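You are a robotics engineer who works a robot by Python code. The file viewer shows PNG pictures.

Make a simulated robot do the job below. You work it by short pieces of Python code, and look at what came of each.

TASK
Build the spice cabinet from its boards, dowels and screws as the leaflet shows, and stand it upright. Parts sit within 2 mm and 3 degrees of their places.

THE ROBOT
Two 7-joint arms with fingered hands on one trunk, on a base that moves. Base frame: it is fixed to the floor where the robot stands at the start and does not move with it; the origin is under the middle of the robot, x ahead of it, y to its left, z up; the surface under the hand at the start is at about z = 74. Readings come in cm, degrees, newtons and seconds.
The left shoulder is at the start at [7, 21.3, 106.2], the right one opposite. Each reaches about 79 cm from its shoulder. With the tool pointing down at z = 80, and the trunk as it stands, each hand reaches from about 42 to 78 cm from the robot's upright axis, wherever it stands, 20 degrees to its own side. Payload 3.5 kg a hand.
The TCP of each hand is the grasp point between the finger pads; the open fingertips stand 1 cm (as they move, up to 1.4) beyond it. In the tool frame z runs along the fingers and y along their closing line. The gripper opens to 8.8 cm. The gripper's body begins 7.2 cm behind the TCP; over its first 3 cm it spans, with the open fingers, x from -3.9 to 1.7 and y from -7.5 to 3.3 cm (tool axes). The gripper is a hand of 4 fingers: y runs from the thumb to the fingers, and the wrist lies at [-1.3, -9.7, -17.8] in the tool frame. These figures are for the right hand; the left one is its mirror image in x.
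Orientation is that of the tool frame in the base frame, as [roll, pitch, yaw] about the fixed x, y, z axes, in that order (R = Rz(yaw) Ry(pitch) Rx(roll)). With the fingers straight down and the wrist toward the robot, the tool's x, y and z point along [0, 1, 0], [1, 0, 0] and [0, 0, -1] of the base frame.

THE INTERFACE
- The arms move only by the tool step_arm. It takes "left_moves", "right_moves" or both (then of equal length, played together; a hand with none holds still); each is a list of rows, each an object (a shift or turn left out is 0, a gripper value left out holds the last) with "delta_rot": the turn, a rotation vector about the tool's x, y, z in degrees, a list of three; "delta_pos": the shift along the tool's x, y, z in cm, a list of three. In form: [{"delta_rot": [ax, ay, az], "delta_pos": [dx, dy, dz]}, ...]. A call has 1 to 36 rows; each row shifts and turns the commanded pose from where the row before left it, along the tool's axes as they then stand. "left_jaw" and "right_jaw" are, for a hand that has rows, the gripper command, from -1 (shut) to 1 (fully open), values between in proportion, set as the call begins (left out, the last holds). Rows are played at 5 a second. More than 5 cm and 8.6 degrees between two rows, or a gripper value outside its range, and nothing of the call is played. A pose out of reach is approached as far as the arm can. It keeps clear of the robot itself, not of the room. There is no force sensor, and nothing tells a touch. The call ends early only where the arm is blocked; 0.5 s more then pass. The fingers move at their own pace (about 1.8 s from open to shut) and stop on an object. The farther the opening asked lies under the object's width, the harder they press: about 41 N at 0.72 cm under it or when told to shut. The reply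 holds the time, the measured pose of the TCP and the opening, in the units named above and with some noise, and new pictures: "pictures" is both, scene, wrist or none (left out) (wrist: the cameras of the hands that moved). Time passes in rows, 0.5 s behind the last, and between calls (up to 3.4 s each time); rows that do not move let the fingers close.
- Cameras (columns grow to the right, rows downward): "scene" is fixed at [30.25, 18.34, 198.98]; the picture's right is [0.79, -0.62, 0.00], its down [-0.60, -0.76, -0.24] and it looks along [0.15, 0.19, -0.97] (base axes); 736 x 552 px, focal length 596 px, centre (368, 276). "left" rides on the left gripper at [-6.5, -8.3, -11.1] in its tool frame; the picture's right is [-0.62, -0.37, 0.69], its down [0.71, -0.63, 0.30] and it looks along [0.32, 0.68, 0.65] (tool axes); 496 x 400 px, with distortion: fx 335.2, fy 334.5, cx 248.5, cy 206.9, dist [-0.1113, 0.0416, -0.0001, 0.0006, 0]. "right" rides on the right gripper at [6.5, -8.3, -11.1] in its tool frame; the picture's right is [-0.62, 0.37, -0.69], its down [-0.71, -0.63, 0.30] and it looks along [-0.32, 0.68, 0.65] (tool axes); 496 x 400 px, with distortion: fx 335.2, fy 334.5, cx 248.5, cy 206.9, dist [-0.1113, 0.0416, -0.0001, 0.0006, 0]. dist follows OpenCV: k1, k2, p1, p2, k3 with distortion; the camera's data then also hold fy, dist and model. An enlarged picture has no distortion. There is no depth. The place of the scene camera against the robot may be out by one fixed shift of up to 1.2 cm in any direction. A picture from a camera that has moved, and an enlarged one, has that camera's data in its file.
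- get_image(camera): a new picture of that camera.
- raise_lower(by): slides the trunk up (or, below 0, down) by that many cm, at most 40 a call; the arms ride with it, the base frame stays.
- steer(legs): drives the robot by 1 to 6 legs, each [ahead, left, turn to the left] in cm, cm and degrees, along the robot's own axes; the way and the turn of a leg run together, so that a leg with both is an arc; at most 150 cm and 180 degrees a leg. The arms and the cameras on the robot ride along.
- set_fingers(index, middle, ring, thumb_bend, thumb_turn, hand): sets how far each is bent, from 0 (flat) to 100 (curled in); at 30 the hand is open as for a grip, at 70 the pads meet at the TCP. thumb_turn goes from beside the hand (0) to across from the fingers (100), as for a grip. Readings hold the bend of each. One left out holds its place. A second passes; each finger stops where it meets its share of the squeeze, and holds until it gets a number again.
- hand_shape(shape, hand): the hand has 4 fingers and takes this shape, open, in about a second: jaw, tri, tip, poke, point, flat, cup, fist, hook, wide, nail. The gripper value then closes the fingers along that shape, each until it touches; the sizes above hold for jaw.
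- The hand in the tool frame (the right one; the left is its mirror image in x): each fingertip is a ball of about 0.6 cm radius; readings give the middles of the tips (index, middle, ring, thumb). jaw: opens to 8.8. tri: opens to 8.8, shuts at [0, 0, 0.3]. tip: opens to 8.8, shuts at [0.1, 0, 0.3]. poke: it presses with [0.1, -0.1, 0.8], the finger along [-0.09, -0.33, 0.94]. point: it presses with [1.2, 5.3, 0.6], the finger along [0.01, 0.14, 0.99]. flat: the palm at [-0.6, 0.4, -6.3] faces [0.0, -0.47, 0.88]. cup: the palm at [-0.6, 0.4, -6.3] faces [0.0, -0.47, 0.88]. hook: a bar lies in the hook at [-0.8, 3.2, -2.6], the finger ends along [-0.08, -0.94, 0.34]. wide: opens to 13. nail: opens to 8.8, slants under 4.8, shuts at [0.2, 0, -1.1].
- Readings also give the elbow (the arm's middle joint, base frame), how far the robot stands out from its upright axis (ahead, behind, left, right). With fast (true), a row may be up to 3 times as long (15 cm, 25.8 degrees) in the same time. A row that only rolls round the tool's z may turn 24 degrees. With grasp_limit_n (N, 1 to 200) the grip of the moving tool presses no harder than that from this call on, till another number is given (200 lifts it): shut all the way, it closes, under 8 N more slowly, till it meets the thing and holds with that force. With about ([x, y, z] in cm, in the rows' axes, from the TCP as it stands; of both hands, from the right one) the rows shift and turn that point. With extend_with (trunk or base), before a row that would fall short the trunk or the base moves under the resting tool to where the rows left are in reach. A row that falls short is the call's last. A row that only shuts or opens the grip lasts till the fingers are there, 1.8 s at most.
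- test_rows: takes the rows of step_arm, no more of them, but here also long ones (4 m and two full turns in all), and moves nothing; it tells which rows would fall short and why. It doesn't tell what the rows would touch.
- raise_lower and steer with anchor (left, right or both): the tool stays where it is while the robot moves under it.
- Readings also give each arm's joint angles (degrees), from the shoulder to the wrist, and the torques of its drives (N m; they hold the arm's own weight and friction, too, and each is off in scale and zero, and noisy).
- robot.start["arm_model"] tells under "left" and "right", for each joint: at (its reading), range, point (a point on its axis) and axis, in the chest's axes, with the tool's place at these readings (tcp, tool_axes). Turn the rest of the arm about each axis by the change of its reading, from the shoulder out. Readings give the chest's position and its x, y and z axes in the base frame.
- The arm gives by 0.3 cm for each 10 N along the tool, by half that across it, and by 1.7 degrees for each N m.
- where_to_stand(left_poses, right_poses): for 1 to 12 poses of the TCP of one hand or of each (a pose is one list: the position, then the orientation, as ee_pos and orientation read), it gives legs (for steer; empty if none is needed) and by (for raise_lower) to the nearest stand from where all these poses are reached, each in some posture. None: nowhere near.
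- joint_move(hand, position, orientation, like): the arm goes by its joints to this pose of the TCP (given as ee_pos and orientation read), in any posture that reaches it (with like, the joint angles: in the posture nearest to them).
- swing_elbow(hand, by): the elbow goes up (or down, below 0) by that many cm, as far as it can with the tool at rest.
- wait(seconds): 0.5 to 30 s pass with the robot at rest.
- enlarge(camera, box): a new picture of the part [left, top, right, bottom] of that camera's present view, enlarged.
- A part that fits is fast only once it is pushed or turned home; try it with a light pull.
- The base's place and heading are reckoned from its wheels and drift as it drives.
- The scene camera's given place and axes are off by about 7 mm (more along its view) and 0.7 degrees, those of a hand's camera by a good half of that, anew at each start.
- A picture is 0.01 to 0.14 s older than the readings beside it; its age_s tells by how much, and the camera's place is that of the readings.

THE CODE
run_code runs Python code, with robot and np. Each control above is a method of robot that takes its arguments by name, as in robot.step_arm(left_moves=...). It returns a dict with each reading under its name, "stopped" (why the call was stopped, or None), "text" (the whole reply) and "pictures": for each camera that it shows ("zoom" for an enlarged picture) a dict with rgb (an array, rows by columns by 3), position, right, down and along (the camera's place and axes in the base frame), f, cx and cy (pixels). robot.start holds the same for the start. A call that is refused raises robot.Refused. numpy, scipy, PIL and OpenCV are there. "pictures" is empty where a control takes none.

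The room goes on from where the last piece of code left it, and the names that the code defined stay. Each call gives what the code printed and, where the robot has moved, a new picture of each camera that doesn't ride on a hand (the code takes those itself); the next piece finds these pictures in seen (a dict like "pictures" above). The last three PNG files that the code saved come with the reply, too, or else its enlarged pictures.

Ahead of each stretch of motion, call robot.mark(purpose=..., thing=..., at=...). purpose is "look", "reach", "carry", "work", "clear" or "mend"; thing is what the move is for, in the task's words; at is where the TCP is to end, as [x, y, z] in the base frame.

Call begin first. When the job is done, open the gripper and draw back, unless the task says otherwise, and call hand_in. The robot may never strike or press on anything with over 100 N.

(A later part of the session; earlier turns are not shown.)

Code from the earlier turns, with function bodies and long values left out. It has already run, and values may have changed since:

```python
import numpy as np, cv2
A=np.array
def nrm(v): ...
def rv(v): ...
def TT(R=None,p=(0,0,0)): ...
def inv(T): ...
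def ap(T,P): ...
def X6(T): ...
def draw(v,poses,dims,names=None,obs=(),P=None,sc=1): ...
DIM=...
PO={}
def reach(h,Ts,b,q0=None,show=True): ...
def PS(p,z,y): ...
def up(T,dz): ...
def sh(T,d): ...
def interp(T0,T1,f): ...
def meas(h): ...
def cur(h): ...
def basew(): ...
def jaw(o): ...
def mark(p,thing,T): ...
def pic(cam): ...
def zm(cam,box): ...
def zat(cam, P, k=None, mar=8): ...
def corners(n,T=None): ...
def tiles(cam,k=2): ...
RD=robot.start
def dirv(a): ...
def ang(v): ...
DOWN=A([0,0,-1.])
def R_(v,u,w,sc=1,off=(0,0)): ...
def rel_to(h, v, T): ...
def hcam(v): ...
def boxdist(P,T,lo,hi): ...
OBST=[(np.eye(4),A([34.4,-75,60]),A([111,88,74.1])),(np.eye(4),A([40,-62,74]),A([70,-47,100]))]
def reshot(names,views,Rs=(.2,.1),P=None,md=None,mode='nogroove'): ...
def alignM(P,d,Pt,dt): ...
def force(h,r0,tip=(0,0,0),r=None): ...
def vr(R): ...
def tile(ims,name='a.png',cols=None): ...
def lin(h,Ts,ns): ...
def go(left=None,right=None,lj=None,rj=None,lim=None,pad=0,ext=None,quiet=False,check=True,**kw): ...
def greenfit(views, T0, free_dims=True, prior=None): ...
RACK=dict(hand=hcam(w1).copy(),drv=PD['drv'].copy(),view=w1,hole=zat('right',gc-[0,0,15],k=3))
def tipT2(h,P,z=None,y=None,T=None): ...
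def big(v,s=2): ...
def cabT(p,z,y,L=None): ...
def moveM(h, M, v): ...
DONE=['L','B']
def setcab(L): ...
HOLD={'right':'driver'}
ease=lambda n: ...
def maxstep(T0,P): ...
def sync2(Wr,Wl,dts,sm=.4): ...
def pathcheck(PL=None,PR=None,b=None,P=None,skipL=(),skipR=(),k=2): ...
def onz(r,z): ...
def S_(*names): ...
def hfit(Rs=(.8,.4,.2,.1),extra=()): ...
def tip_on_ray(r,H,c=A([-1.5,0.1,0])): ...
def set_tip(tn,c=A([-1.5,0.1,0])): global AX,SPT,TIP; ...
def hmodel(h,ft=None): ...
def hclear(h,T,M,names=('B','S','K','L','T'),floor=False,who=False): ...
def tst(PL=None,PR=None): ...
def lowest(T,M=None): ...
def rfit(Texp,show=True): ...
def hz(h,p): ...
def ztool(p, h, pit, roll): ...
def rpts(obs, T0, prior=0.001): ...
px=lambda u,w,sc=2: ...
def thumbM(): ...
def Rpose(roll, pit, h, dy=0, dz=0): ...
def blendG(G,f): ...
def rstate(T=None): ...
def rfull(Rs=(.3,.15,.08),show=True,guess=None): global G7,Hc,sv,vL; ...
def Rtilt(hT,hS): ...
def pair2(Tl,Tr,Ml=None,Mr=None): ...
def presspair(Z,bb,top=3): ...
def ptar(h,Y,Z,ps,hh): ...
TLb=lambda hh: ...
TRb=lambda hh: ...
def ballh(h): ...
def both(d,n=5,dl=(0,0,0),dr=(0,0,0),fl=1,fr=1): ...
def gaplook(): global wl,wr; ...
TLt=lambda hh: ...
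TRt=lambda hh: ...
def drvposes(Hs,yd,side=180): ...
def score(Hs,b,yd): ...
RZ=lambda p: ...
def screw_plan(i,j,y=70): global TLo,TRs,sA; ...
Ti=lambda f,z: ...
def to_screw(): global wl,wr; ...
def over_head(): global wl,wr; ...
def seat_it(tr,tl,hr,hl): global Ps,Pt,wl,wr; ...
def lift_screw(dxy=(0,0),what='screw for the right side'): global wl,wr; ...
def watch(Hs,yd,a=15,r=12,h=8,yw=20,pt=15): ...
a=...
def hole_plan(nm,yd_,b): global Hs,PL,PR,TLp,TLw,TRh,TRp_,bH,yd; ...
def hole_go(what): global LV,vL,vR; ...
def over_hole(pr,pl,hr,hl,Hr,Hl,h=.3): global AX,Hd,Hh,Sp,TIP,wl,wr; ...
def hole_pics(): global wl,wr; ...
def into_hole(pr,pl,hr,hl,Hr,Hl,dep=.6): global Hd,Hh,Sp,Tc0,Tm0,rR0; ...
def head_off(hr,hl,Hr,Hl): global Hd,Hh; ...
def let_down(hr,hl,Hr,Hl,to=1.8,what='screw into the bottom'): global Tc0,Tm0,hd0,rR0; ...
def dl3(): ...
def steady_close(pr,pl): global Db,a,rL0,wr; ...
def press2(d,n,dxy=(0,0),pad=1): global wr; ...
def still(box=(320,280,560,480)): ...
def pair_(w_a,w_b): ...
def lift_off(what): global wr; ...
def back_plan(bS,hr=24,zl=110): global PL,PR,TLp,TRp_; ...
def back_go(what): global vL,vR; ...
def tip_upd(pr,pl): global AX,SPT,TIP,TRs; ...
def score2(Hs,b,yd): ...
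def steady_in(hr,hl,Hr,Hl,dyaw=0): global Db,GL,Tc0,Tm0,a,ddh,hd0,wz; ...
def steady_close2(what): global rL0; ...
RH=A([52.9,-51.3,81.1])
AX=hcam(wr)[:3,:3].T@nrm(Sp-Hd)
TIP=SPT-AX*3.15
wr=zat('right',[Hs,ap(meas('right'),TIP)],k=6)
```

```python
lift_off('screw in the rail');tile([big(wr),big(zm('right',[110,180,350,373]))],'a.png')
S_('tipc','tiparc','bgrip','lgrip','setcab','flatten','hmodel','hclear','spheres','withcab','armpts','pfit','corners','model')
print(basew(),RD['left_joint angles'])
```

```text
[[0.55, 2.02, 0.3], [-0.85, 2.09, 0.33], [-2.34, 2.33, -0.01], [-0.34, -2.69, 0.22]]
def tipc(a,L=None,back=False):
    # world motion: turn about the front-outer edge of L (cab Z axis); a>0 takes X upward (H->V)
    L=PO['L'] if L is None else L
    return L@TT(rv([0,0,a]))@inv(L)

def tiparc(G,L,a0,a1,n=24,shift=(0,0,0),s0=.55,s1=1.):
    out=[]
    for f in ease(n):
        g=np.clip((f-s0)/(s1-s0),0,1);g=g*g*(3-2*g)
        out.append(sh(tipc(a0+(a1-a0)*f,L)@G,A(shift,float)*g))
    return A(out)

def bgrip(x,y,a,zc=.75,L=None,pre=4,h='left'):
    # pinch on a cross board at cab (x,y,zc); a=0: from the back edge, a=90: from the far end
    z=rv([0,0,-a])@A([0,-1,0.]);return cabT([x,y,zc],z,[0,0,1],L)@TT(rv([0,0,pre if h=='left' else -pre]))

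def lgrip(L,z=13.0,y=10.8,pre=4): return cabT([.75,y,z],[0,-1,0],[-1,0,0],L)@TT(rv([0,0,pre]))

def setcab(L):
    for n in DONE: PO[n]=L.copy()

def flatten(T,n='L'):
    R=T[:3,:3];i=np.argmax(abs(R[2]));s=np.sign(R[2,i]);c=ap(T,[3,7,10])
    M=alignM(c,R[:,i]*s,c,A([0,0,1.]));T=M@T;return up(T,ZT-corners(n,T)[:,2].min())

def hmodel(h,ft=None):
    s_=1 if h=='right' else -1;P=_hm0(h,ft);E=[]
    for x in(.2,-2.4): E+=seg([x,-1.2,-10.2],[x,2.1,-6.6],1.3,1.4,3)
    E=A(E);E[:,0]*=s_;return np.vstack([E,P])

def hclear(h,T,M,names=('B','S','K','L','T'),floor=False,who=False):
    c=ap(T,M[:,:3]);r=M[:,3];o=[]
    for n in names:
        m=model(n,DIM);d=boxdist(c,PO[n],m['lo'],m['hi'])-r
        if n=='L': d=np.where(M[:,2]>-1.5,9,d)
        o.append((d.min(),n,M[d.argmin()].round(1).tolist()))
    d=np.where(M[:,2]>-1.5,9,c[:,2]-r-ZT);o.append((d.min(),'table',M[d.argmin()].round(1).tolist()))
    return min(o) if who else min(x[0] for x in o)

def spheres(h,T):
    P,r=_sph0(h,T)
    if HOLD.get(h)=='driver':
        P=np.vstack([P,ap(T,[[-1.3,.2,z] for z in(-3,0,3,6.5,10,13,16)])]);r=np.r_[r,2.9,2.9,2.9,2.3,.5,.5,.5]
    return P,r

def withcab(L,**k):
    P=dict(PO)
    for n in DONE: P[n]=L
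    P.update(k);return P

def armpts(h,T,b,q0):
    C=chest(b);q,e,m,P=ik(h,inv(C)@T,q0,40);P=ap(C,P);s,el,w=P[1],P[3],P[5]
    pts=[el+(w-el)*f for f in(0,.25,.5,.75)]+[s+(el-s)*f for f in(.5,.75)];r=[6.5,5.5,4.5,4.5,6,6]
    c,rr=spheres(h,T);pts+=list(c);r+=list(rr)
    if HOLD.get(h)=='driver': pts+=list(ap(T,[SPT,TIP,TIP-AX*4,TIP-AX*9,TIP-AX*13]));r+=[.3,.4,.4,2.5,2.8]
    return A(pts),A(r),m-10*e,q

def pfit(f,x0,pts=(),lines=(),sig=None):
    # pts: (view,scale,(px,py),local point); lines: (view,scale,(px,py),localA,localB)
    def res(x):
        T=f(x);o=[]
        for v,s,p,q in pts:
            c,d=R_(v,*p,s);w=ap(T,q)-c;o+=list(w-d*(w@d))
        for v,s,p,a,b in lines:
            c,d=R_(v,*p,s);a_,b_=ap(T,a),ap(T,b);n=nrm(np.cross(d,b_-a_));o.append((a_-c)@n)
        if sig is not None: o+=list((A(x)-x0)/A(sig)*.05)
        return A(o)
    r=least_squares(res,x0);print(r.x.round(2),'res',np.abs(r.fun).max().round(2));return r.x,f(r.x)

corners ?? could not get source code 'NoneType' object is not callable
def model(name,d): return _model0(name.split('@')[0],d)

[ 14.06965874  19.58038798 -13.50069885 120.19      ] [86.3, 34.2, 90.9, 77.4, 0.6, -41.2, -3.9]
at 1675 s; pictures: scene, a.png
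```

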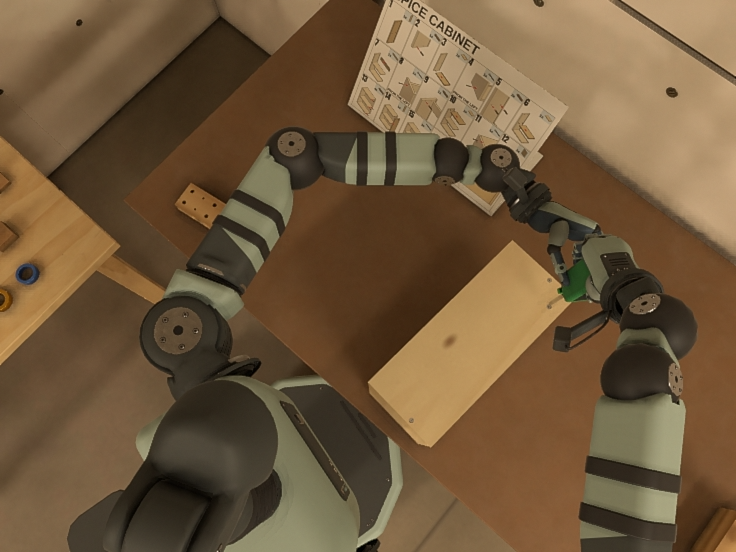

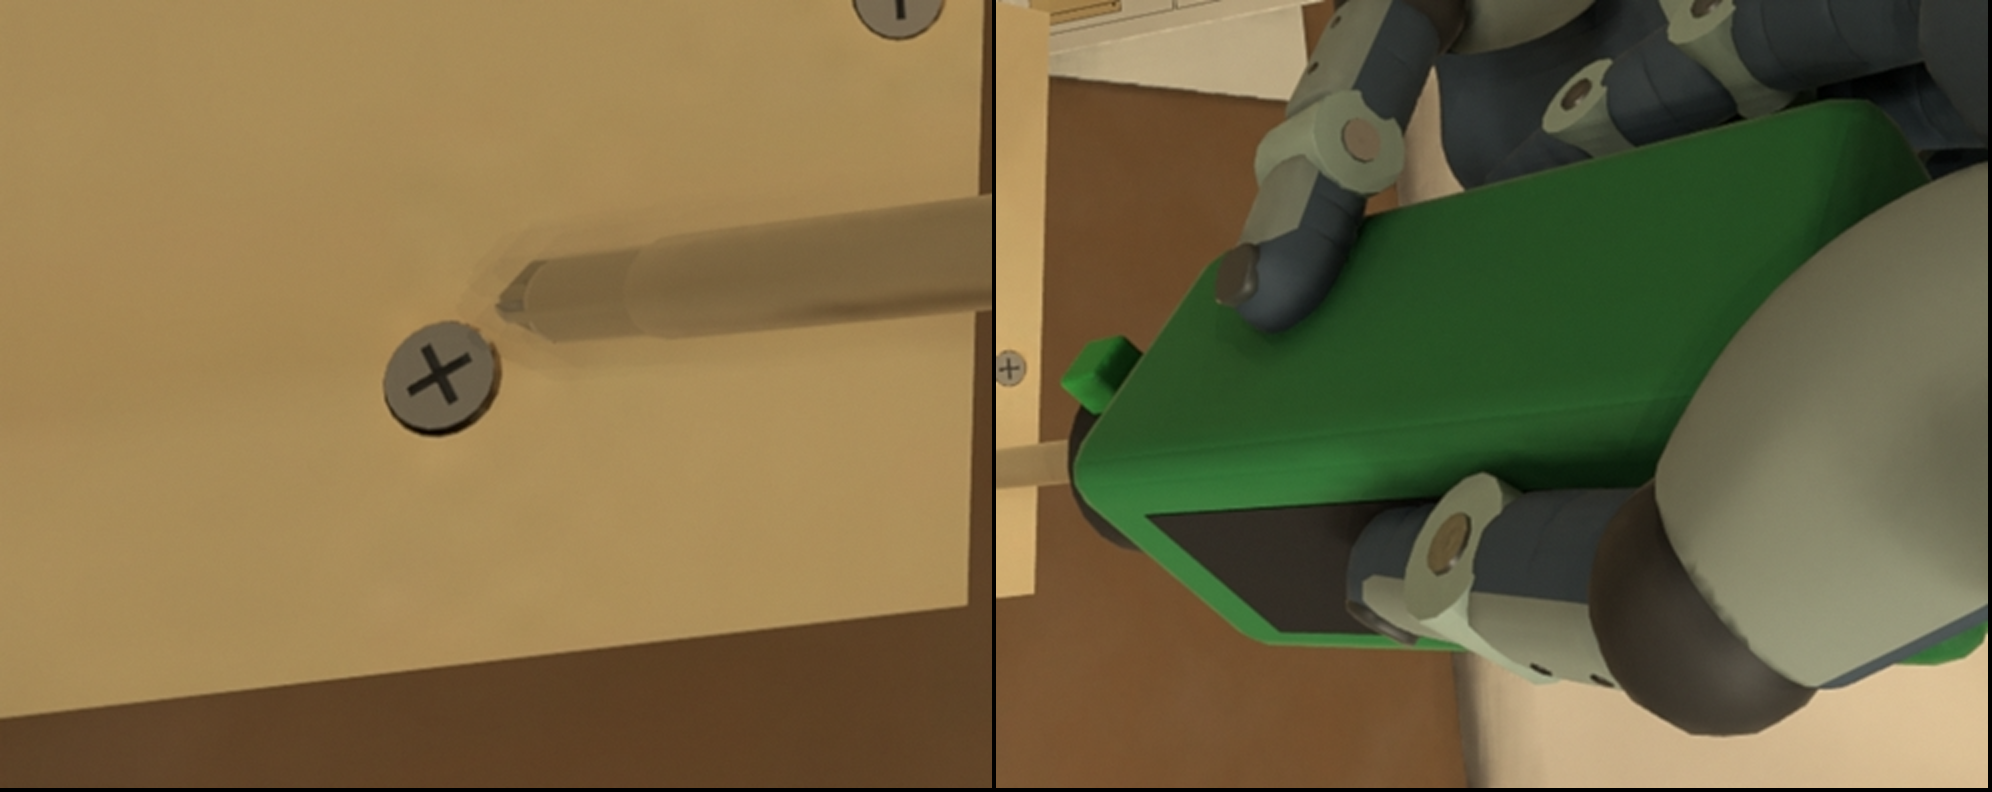

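```python
s=hfit(Rs=(.3,.15,.1));LV=PO['L'].copy()
def tgrip(L,y=4.8,x=23.5,pre=0): return cabT([x,y,33.25],[0,1,0],[0,0,1],L)@TT(rv([0,0,pre]))
def stand(L,th,d=(0,0)): return sh(L@TT(rv([0,th,0])),[d[0],d[1],0])
print(stand(LV,90).round(2))
def uppath(L,d,n=30,th1=33):
    out=[]
    for f in ease(n):
        th=th1*f;g=np.clip((f-.04)/.96,0,1);g=.5*g+.5*g*g*(3-2*g);out.append(stand(L,th,A(d)*g))
    return A(out)
DRG=(29.,3.);U1=uppath(LV,DRG);U2=A([stand(LV,33+57*f,DRG) for f in ease(24)])
b=basew();q0=RD['left_joint angles']
for ch in(120,):
    b[3]=ch;reach('left',[tgrip(LV,-4.5),tgrip(LV)]+[tgrip(T) for T in list(U1[6::6])+[U1[-1]]+list(U2[5::4])+[U2[-1]]]+[tgrip(U2[-1],-4.5)],b,q0)
print([tgrip(T)[:3,3].round(1).tolist() for T in U1[::4]])
lf=OBST[2];pts=ap(np.eye(4),[[x,y,z] for x in(0,28) for y in(0,7,14) for z in(0,17,34)])
print('leaflet',[round(float(boxdist(ap(T,pts),*lf).min()),1) for T in list(U1[::3])+list(U2[:8:2])])
print('final foot',ap(U2[-1],[[0,0,0],[0,14,0],[28,0,0],[28,14,0]]).round(1).tolist())
for op,ft in((4.6,[[-.5,2.9,.3],[.9,2.9,.3],[2.3,2.9,0],[0,-2.9,.3]]),(1.5,[[-.5,1.3,.3],[.9,1.3,.3],[2.3,1.3,0],[0,-1.3,.3]])):
    M=hmodel('left',A(ft));print(op,[hclear('left',tgrip(LV),M,names=(n,),who=True) for n in('R','T','S','Ra')])
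print('chest front',onz(R_(seen['scene'] if False else pic('scene'),345,490),115).round(1),onz(R_(pic('scene'),395,470),100).round(1))
```

```text
cab moved [ 0.   -0.    0.01 -0.   -0.   -0.  ] origin [38.42 17.97 73.98]
[[-1.   -0.09  0.   38.42]
 [ 0.09 -1.    0.   17.97]
 [ 0.   -0.    1.   73.98]
 [ 0.    0.    0.    1.  ]]
 q [ 62.  55.  75.  91. -35. -11. -16.] err 0.0 mar 49 elb [ 48.  57. 111.] wr [64. 38. 96.]
 q [ 66.  42.  70.  90. -36.   1. -17.] err 0.0 mar 48 elb [ 51.  51. 110.] wr [63. 29. 96.]
 q [ 69.  43.  68.  92. -39.   1. -20.] err 0.0 mar 45 elb [ 51.  51. 111.] wr [63. 29. 98.]
 q [ 74.  43.  68.  85. -41.  -4. -19.] err 0.0 mar 43 elb [ 52.  51. 113.] wr [ 67.  30. 101.]
 q [ 75.  38.  72.  68. -43. -15. -16.] err 0.0 mar 41 elb [ 53.  49. 113.] wr [ 74.  32. 104.]
 q [ 74.  35.  76.  58. -46. -22. -17.] err 0.0 mar 38 elb [ 53.  47. 112.] wr [ 76.  33. 105.]
 q [ 74.  36.  78.  59. -46. -23. -19.] err 0.0 mar 38 elb [ 53.  47. 112.] wr [ 76.  33. 105.]
 q [ 74.  45.  78.  78. -48. -20. -34.] err 0.0 mar 36 elb [ 52.  52. 113.] wr [ 72.  34. 106.]
 q [ 69.  54.  81. 100. -50. -20. -56.] err 0.0 mar 34 elb [ 49.  56. 113.] wr [ 64.  34. 106.]
 q [ 59.  61.  82. 118. -52. -27. -82.] err 0.0 mar 26 elb [ 46.  59. 111.] wr [ 56.  35. 104.]
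 q [  52.   64.   76.  126.  -52.  -39. -106.] err 0.0 mar 18 elb [ 44.  60. 110.] wr [ 50.  36. 101.]
 q [  52.   63.   67.  128.  -53.  -46. -120.] err 0.0 mar 16 elb [ 43.  60. 110.] wr [47. 36. 98.]
 q [  53.   63.   65.  128.  -53.  -47. -122.] err 0.0 mar 16 elb [ 43.  60. 109.] wr [46. 36. 98.]
 q [  31.   78.   86.  125.  -58.  -62. -107.] err 0.0 mar 19 elb [ 37.  65. 112.] wr [47. 45. 98.]
[[71.1, 10.3, 97.5], [70.6, 10.4, 98.7], [71.8, 11.0, 101.3], [74.9, 11.9, 104.4], [78.8, 13.0, 107.4], [81.6, 14.0, 109.7], [82.3, 14.6, 111.2], [82.1, 14.9, 111.8]]
leaflet [14.8, 14.8, 13.6, 11.8, 9.8, 7.6, 5.9, 5.1, 4.7, 4.6, 4.5, 4.8, 5.8, 8.0]
final foot [[67.4, 21.0, 74.0], [66.2, 7.0, 74.0], [39.5, 23.4, 74.0], [38.3, 9.4, 74.0]]
4.6 [(np.float64(1.4000000000000115), 'R', [-0.2, -4.8, -4.2, 1.4]), (np.float64(-0.61384585383419), 'T', [-0.1, 1.6, -5.3, 1.6]), (np.float64(9.0), 'table', [-0.6, 3.7, -0.8, 0.8]), (np.float64(5.557752660449061), 'Ra', [0.0, -2.9, 0.3, 0.6])]
1.5 [(np.float64(1.4000000000000115), 'R', [-0.2, -3.2, -4.2, 1.4]), (np.float64(-0.61384585383419), 'T', [-0.1, 1.6, -5.3, 1.6]), (np.float64(9.0), 'table', [-0.6, 2.1, -0.8, 0.8]), (np.float64(5.557752660449061), 'Ra', [0.0, -1.3, 0.3, 0.6])]
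chest front [ 25.1  10.1 115. ] [ 31.    5.8 100. ]
at 1675 s; pictures: 4767_zoom.png
```

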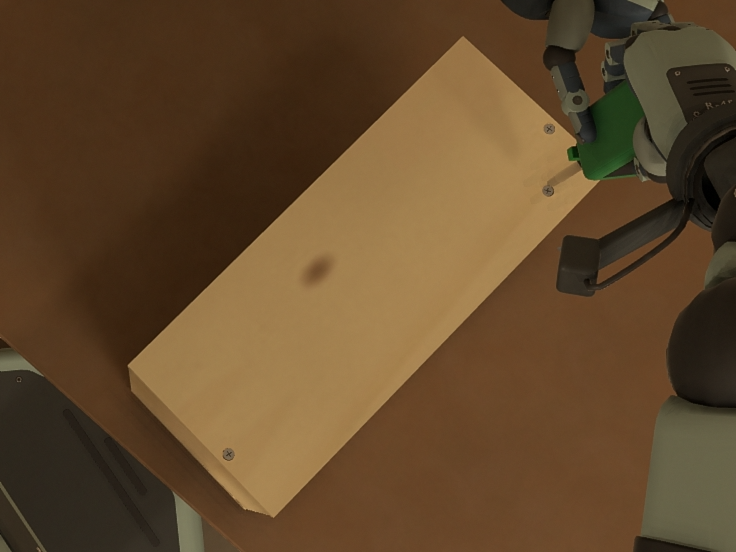

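```python
w_=wr;set_tip(tip_on_ray(R_(w_,499,307,2),hcam(w_),c=A([-.75,-.25,0])),c=A([-.75,-.25,0]))
T0l=cur('left');T0r=cur('right');Gp=tgrip(LV,-4.0)
Trk=tipT2('right',RH+[0,0,4],DOWN,dirv(0));Lb=T0l@TT(None,[0,0,-6.5]);Ru=up(T0r,1.5)
def Tz(T,z): return up(T,z-T[2,3])
Wl=[T0l,T0l@TT(None,[0,0,-3]),Lb,Tz(sh(interp(Lb,Gp,.55),[0,4,0]),112),Tz(sh(interp(Lb,Gp,.9),[0,3,0]),102),Gp]
Wr=[T0r,T0r,Ru,Tz(interp(Ru,Trk,.28),122),Tz(interp(Ru,Trk,.72),110),Trk]
PR,PL=sync2(Wr,Wl,[.6,.4,.4,1.,1.3,1.2]);print(len(PR));pathcheck(PL,PR,k=2);tst(PL,PR);print([ap(T,TIP).round(0).tolist() for T in PR[::2]])
reach('right',[Trk,up(Trk,-10.6),up(Trk,1)],basew(),[112,40,44,51,39,-16,-30])
```

```text
TIP [ 1.5  -0.63 17.11] AX [ 0.13  -0.024  0.991]
27
margin L [56, 56, 55, 55, 53, 53, 53, 51, 49, 46, 44, 44, 43, 43]
margin R [32, 32, 32, 32, 30, 28, 25, 24, 23, 24, 26, 30, 38, 45]
world L [11, 11, 12, 12, 12, 10, 8, 6, 5, 5, 5, 4, 4, 4]
world R [0, 0, 0, 0, 0, 6, 12, 19, 20, 13, 7, 2, -2, -3]
pair [-1, -1, 0, 2, 6, 15, 25, 34, 42, 51, 56, 56, 55, 55]
every row is in reach
[[67.0, 4.0, 104.0], [67.0, 4.0, 104.0], [67.0, 4.0, 104.0], [67.0, 4.0, 105.0], [66.0, 1.0, 106.0], [65.0, -5.0, 105.0], [63.0, -11.0, 105.0], [61.0, -18.0, 102.0], [59.0, -25.0, 98.0], [58.0, -33.0, 94.0], [56.0, -39.0, 91.0], [55.0, -44.0, 89.0], [54.0, -49.0, 86.0], [53.0, -51.0, 85.0]]
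 q [128.  64.  31.  55.  34. -32. -98.] err 0.0 mar 42 elb [ 23. -31. 127.] wr [ 43. -50. 120.]
 q [108.  64.  31.  54.  12. -29. -88.] err 0.0 mar 52 elb [ 24. -31. 122.] wr [ 43. -50. 109.]
 q [ 128.   64.   33.   54.   37.  -32. -100.] err 0.0 mar 42 elb [ 23. -31. 127.] wr [ 43. -50. 121.]
at 1675 s; pictures: scene
```

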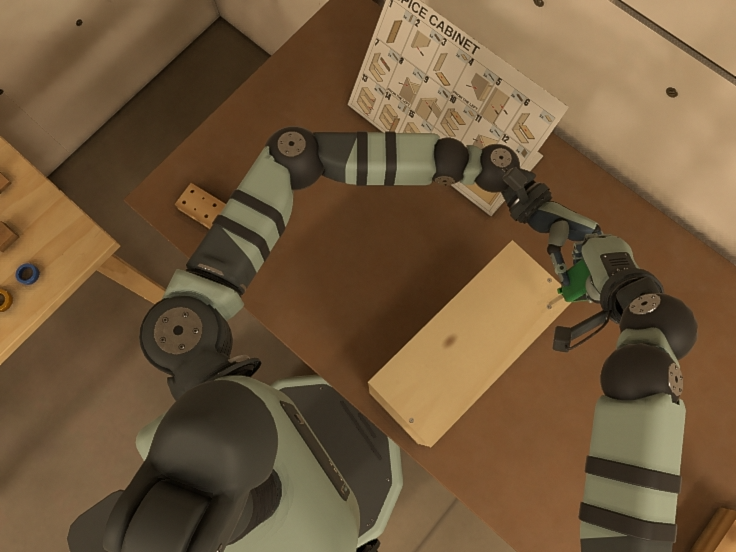

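```python
mark('carry','powered screwdriver back into its rack',up(Trk,-10.6))
go(left=PL,right=PR,lj=jaw(6.0));print(RD['right_fingertips'])
wr=zat('right',[RH,RH+[0,0,6]],k=5);H=hcam(wr);wz=zm('right',[110,180,350,373])
tile([big(draw(wr,PO,DIM,[],P=A([RH,ap(H,TIP)]))),big(wz)],'a.png')
vL=tiles('left');tile([big(draw(pic('left'),PO,DIM,DONE))],'b.png')
```

```text
left t 1683 p [71.98 19.07 97.4 ] dp [ 0.09 -0.01 -0.08] dr [ 0.3  -0.04 -0.05] open 5.9 q [54, 56, 89, 92, -27, -13, -21] elb [ 46.  57. 109.]
right t 1683 p [ 53.17 -50.37 102.37] dp [0.06 0.2  0.1 ] dr [-0.06  0.11 -0.02] open 2.53 q [132, 63, 24, 59, 30, -32, -93] elb [ 22. -30. 128.]
[[0.58, 1.9, 0.31], [-0.9, 2.08, 0.32], [-2.34, 2.33, -0.01], [-0.55, -2.63, 0.2]]
at 1683 s; pictures: scene, a.png, b.png
```

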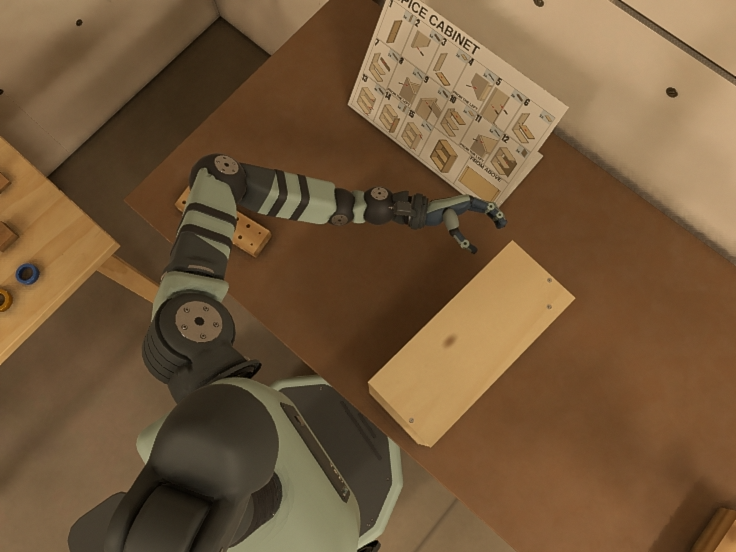

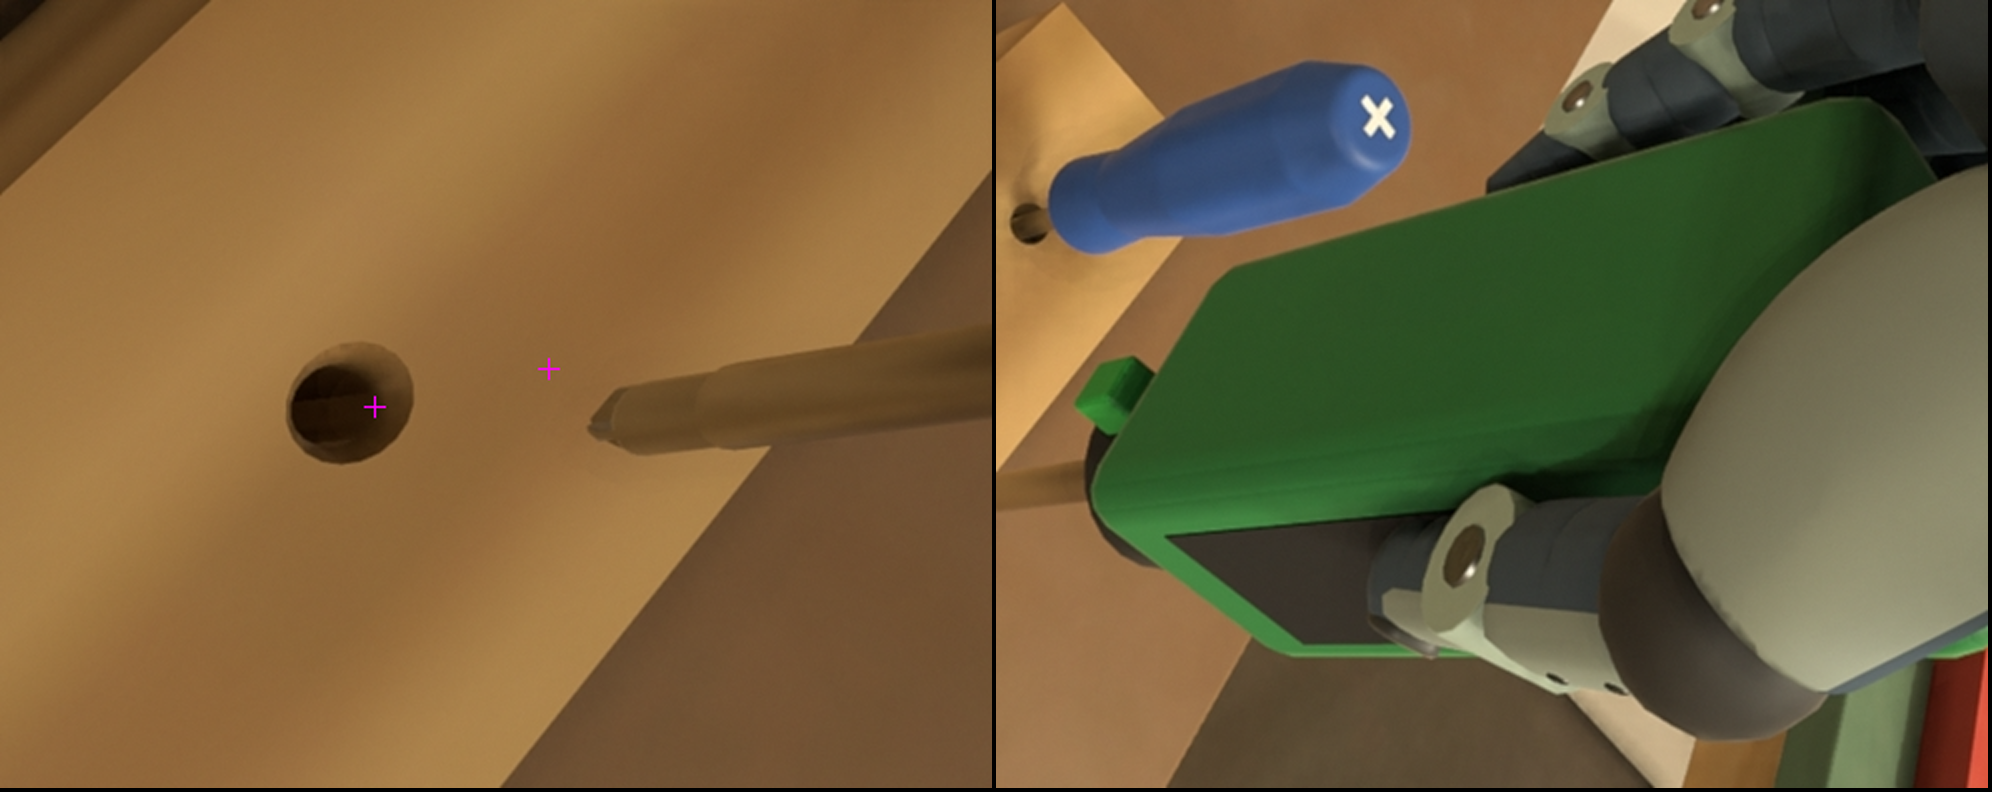

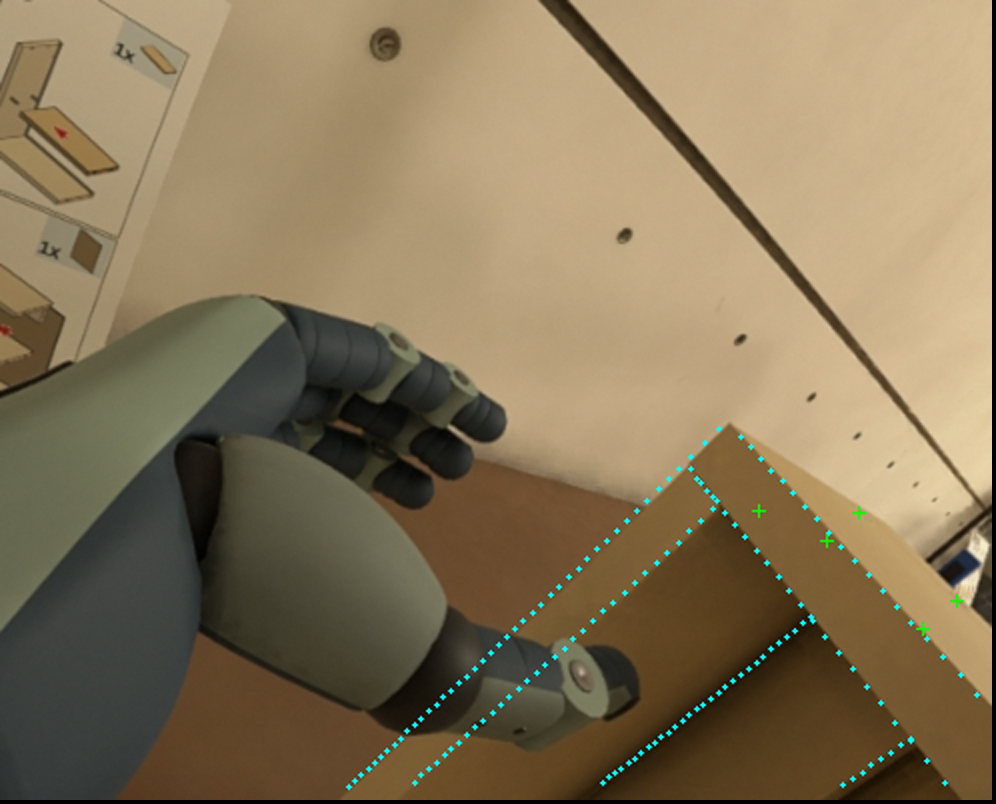

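```python
cc=A([-.9,-.25,0]);set_tip(tip_on_ray(R_(wr,590,429,2),H,c=cc),c=cc)
RR=lambda p:R_(wr,*p,2)[1]
n_=nrm(nrm(np.cross(RR((722,366)),RR((990,324))))+nrm(np.cross(RR((738,449)),RR((990,418)))));n_=H[:3,:3].T@n_
AX=nrm(AX-n_*(AX@n_));print(AX.round(3))
RHv=onz(R_(wr,350,403,2),81.1);print(RHv,ap(H,TIP))
T1=moveM('right',alignM(ap(H,TIP),H[:3,:3]@AX,RHv+[0,0,.6],DOWN),wr)
go(right=lin('right',[up(T1,.7),T1],[3,2]),pad=1,quiet=True)
wr=zat('right',[RHv,RHv+[0,0,3]],k=5);H=hcam(wr);tile([big(draw(wr,PO,DIM,[],P=A([RHv,ap(H,TIP),ap(H,TIP)-[0,0,.6]])))],'a.png');print(RD['right_fingertips'],ap(H,TIP)-RHv)
```

```text
TIP [ 0.89 -0.78 17.18] AX [ 0.094 -0.033  0.995]
[ 0.101 -0.026  0.995]
[ 52.80417972 -51.10905712  81.1       ] [ 52.73403221 -51.67972646  85.04202615]
[[0.58, 1.9, 0.31], [-0.9, 2.08, 0.32], [-2.28, 2.44, -0.05], [-0.65, -2.69, 0.27]] [0.08455617 0.0687565  0.4959692 ]
at 1684 s; pictures: scene, a.png
```

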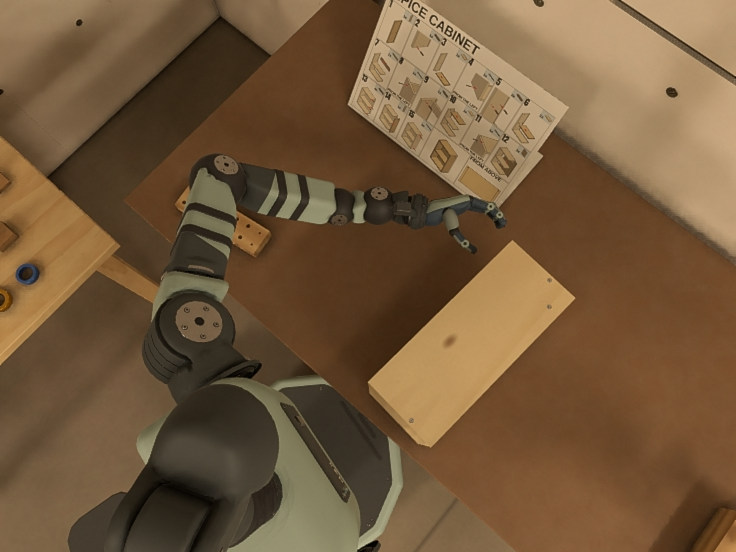

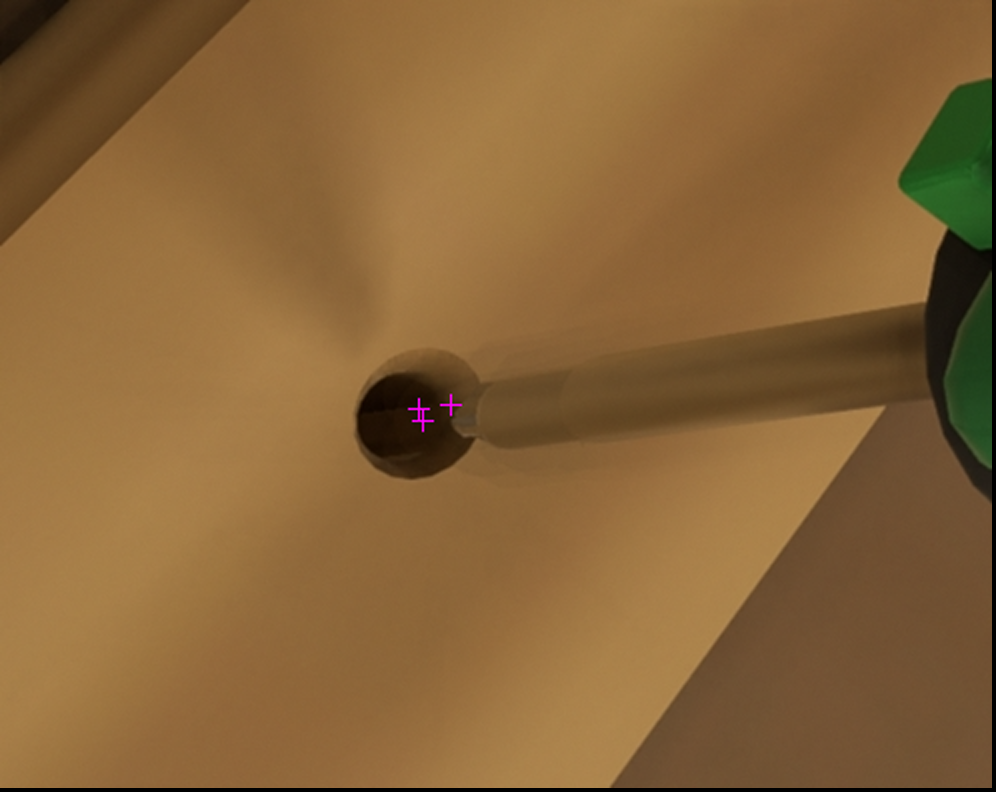

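```python
set_tip(tip_on_ray(R_(wr,455,422,2),H,c=cc),c=cc);RHv=onz(R_(wr,421,413,2),81.1);dd=(RHv-ap(H,TIP));print(dd)
reshot(['R','T','Ra'],vL,Rs=(.4,.2,.1),mode='sil');Hh_=hcam(vL[0]);print('hand in cab',ap(inv(LV),Hh_[:3,3]).round(2),vr(inv(Gp)[:3,:3]@Hh_[:3,:3]).round(2))
Gt=tgrip(LV,4.2);Gc=rel_to('left',vL[0],Gt)
T0=sh(cur('right'),dd*[1,1,0]);r0=RD;dn=-dd[2]+6.4
PR=lin('right',[T0,up(T0,-2),up(T0,-dn)],[2,3,6]);PL=A([interp(cur('left'),Gc,f) for f in ease(11)])
go(right=PR,left=PL,lj=jaw(4.6),quiet=True);print(force('right',r0),RD['right_fingertips'],meas('right')[:3,3])
wr=zat('right',[RH,RH+[0,0,3]],k=3);tile([big(wr),big(pic('right'))],'a.png')
vL=tiles('left');reshot(['R','T','Ra'],vL,Rs=(.3,.1),mode='sil');print(ap(inv(LV)@hcam(vL[0]),RD['left_fingertips']).round(2));tile([big(draw(pic('left'),PO,DIM,DONE))],'b.png')
```

```text
TIP [ 0.76 -0.86 17.19] AX [ 0.093 -0.031  0.995]
[ 0.03657558  0.12494538 -0.49659398]
edges 132 med 0.006 p90 0.035 | pts 0 med 0.000 max 0.000
hand in cab [23.52 -4.05 33.29] [-0.15  0.27 -0.05]
[-2.7 -0.6  1.5] [[0.58, 1.9, 0.31], [-0.9, 2.08, 0.32], [-2.28, 2.44, -0.05], [-0.81, -2.74, 0.23]] [ 53.19312144 -50.07753307  92.08      ]
edges 82 med 0.006 p90 0.052 | pts 0 med 0.000 max 0.000
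[[23.92  4.53 36.11]
 [22.51  4.49 36.04]
 [21.2   4.18 36.24]
 [23.41  4.37 30.2 ]]
at 1687 s; pictures: scene, a.png, b.png
```

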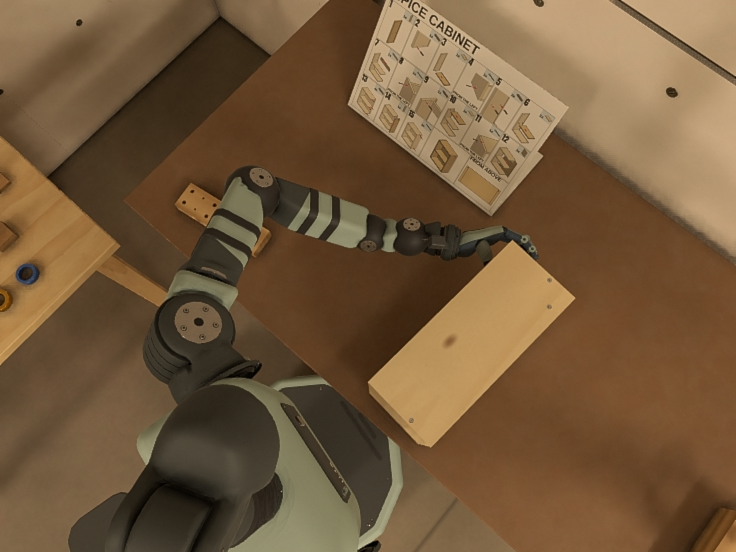

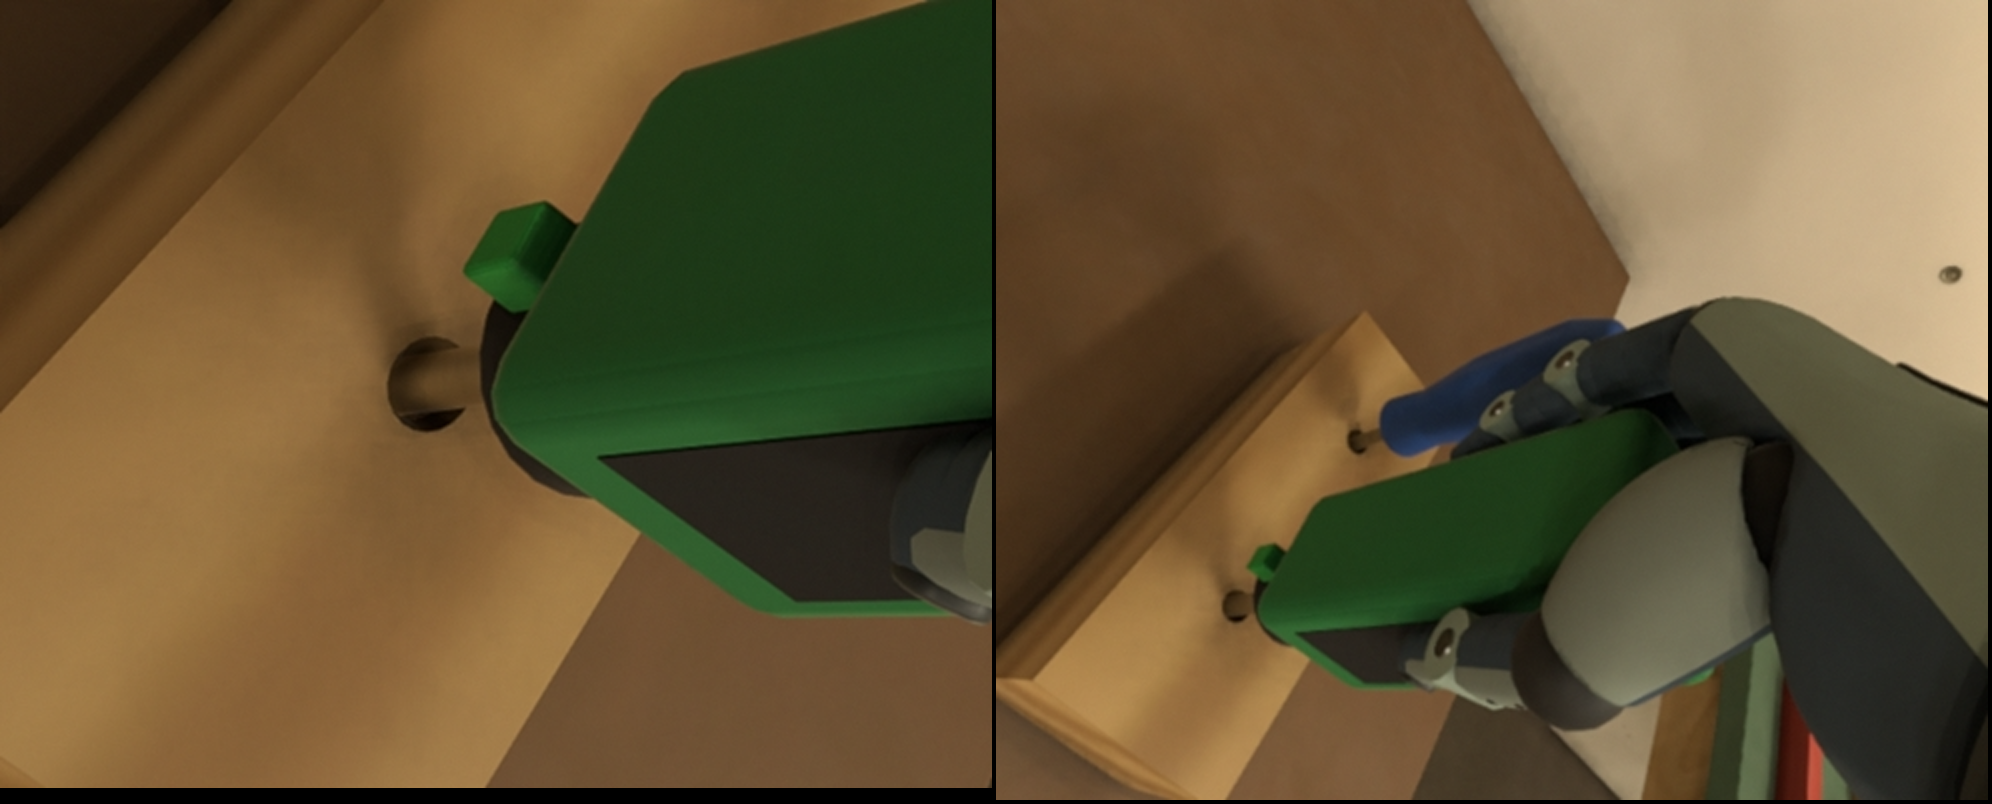

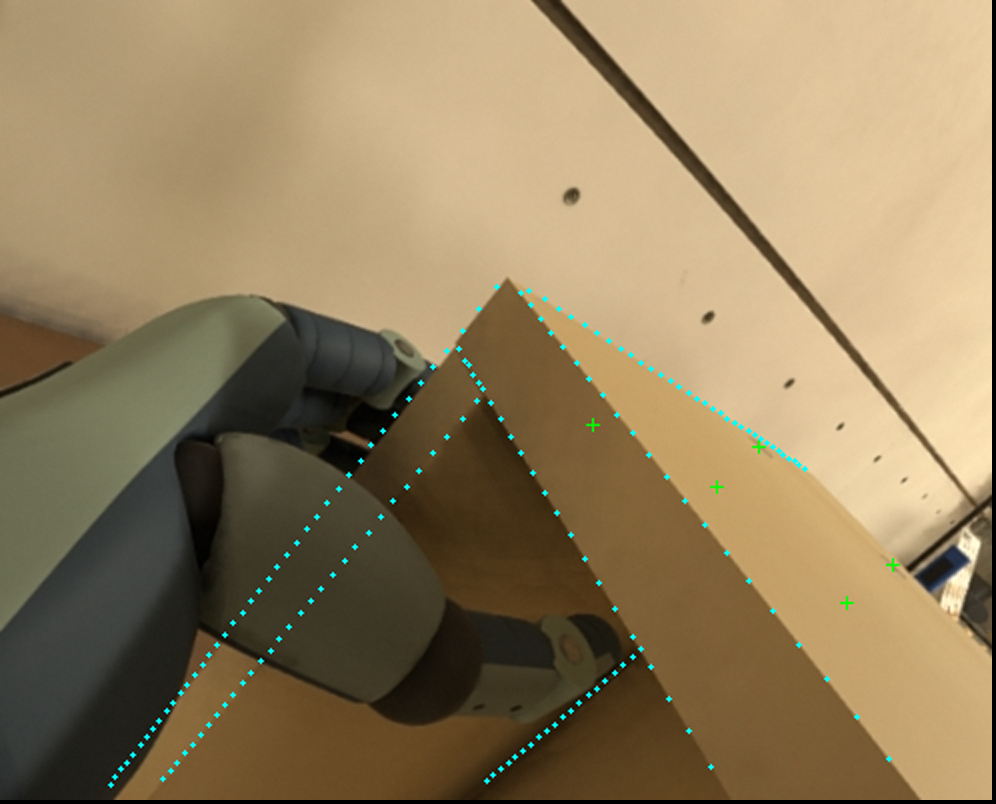

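```python
T0=up(cur('right'),-.35);r0=RD
go(right=lin('right',[T0],[1]),left=lin('left',[sh(cur('left'),LV[:3,2]*.08)],[1]),lj=-1,lim=40,quiet=True);print(force('right',r0))
mark('clear','powered screwdriver',up(T0,11))
PR=A([T0]*4+[up(T0,11.5*f) for f in ease(9)])
go(right=PR,rj=jaw(6.2),quiet=True);HOLD.pop('right');print(RD['left_fingertips'],RD['left_opening'],RD['left_bend'])
wr=zat('right',[RH,RH+[0,0,16]],mar=25)
Dr=greenfit([wr],PS([52.8,-51.2,96.6],DOWN,dirv(-90)),False,prior=A([.5,.5,.3,3,3,10]));RACK['now']=Dr;print(Dr[:3,3],ang(Dr[:3,0]),Dr[:3,2])
s=hfit(Rs=(.3,.15,.1));LV=PO['L'].copy()
tile([big(draw(wr,{'drv':Dr},DIM,['drv'])),big(draw(pic('left'),PO,DIM,DONE))],'a.png');print('grip in cab',(inv(LV)@meas('left')).round(2))
```

```text
[0.1 0.3 0.2]
[[-0.57, 0.65, 0.37], [0.95, 0.74, 0.36], [2.24, 0.81, 0.0], [0.05, -1.33, 0.26]] 0.37 [68.0, 69.0, 69.0, 63.0, 100.0]
green med 0.011 [ 0.25 -0.2  -0.17 -0.13 -1.52 -6.17  0.   -0.   -0.  ]
[ 53.04825748 -50.99569625  96.77276946] 6.168628510547544 [-0.0264376  -0.00364398 -0.99964382]
cab moved [ 0.    0.   -0.18 -0.04 -0.   -0.  ] origin [38.25 17.98 73.98]
grip in cab [[-1.    0.01  0.   23.44]
 [ 0.    0.    1.    4.23]
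 [ 0.01  1.   -0.   33.46]
 [ 0.    0.    0.    1.  ]]
at 1692 s; pictures: scene, a.png
```

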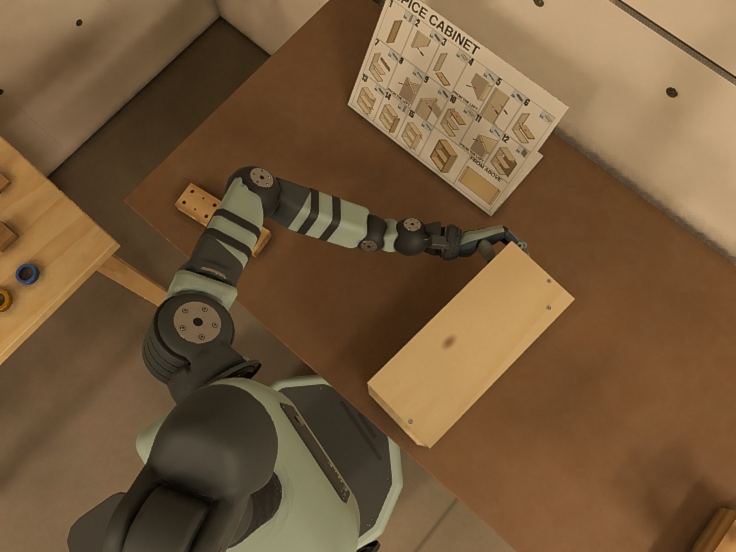

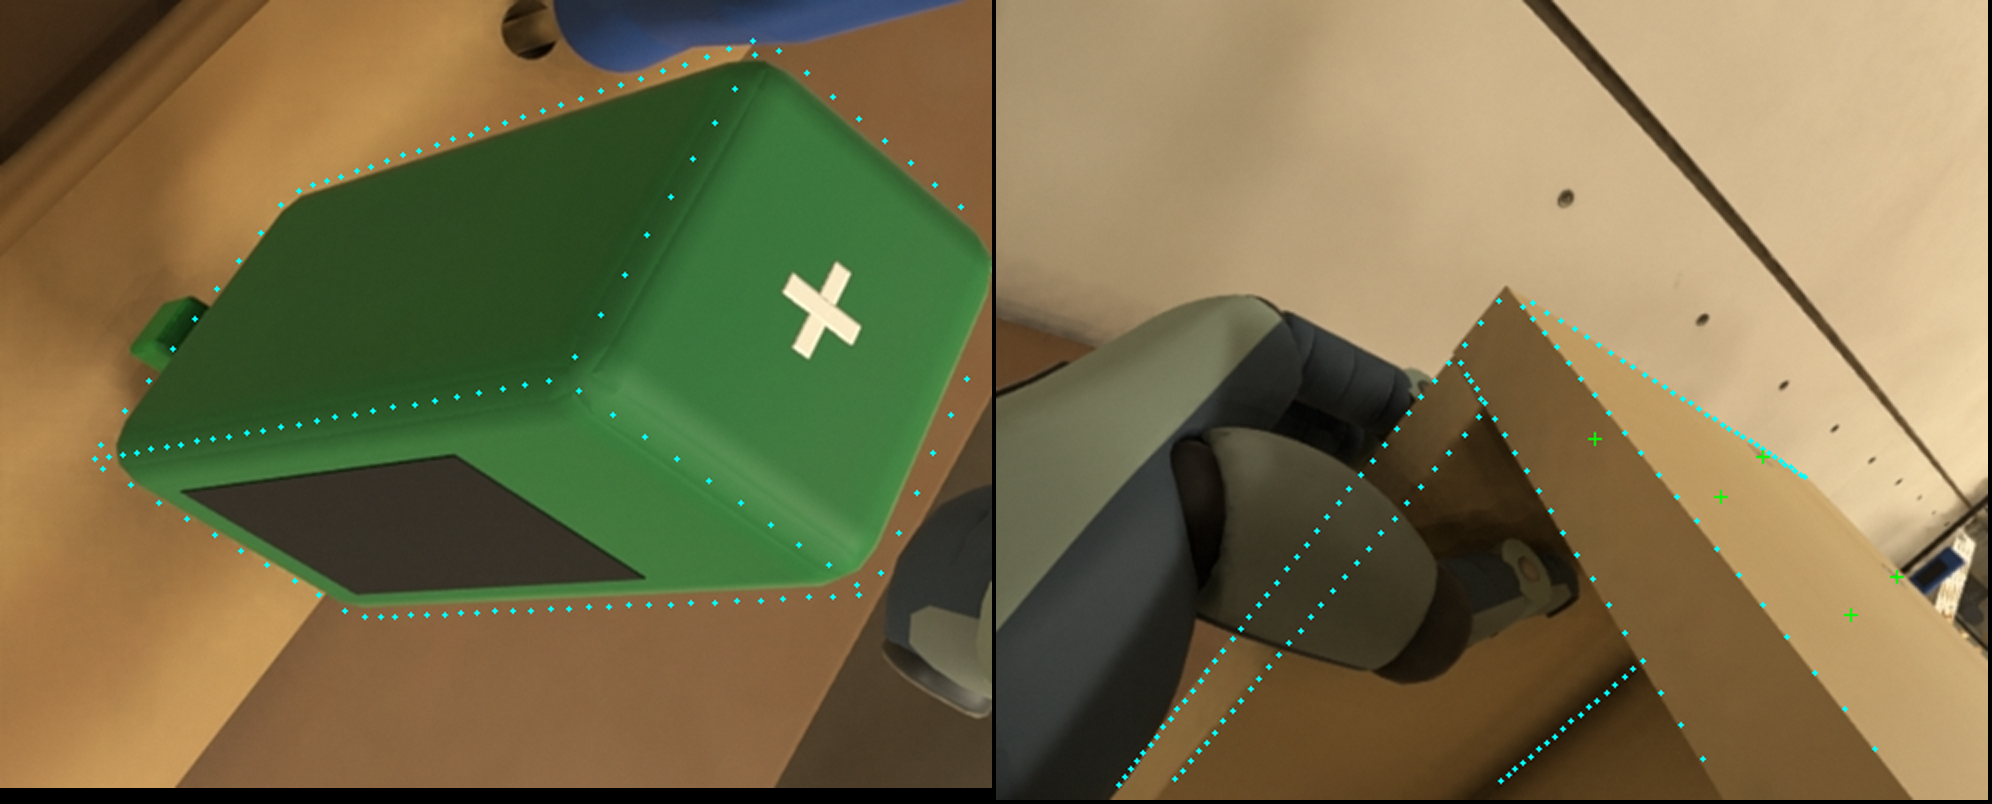

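```python
DRG=(29.5,2.0);U1=uppath(LV,DRG,n=30);G0=cur('left').copy();Gl=inv(LV)@G0;r0=RD
PLt=A([T@Gl for T in U1]);print(maxstep(G0,PLt))
mark('work','stand the cabinet upright',stand(LV,90,DRG)@Gl)
go(left=PLt[:14]);print(RD['left_fingertips'])
def cabshot():
    global s,a
    s=zat('scene',np.vstack([corners(n) for n in DONE]),mar=20);a=pic('left')
    tile([draw(s,PO,DIM,DONE,sc=1.35),big(draw(a,PO,DIM,DONE))],'a.png')
setcab(U1[13]);print(X6(inv(LV)@U1[13]).round(1));cabshot()
```

```text
(np.float64(1.3218297676481412), np.float64(1.7247196439162717))
left t 1695 p [ 76.21  12.42 104.95] dp [ 0.1   0.13 -0.31] dr [ 0.73  0.17 -0.18] open 0.34 q [62, 45, 90, 84, -27, -12, -28] elb [ 50.  52. 110.]
[[-0.43, 0.72, 0.37], [0.95, 0.7, 0.29], [2.33, 0.67, 0.03], [0.05, -1.38, 0.18]]
[ 0.  -1.9 11.9  0.  14.8  0. ]
at 1695 s; pictures: scene, a.png
```

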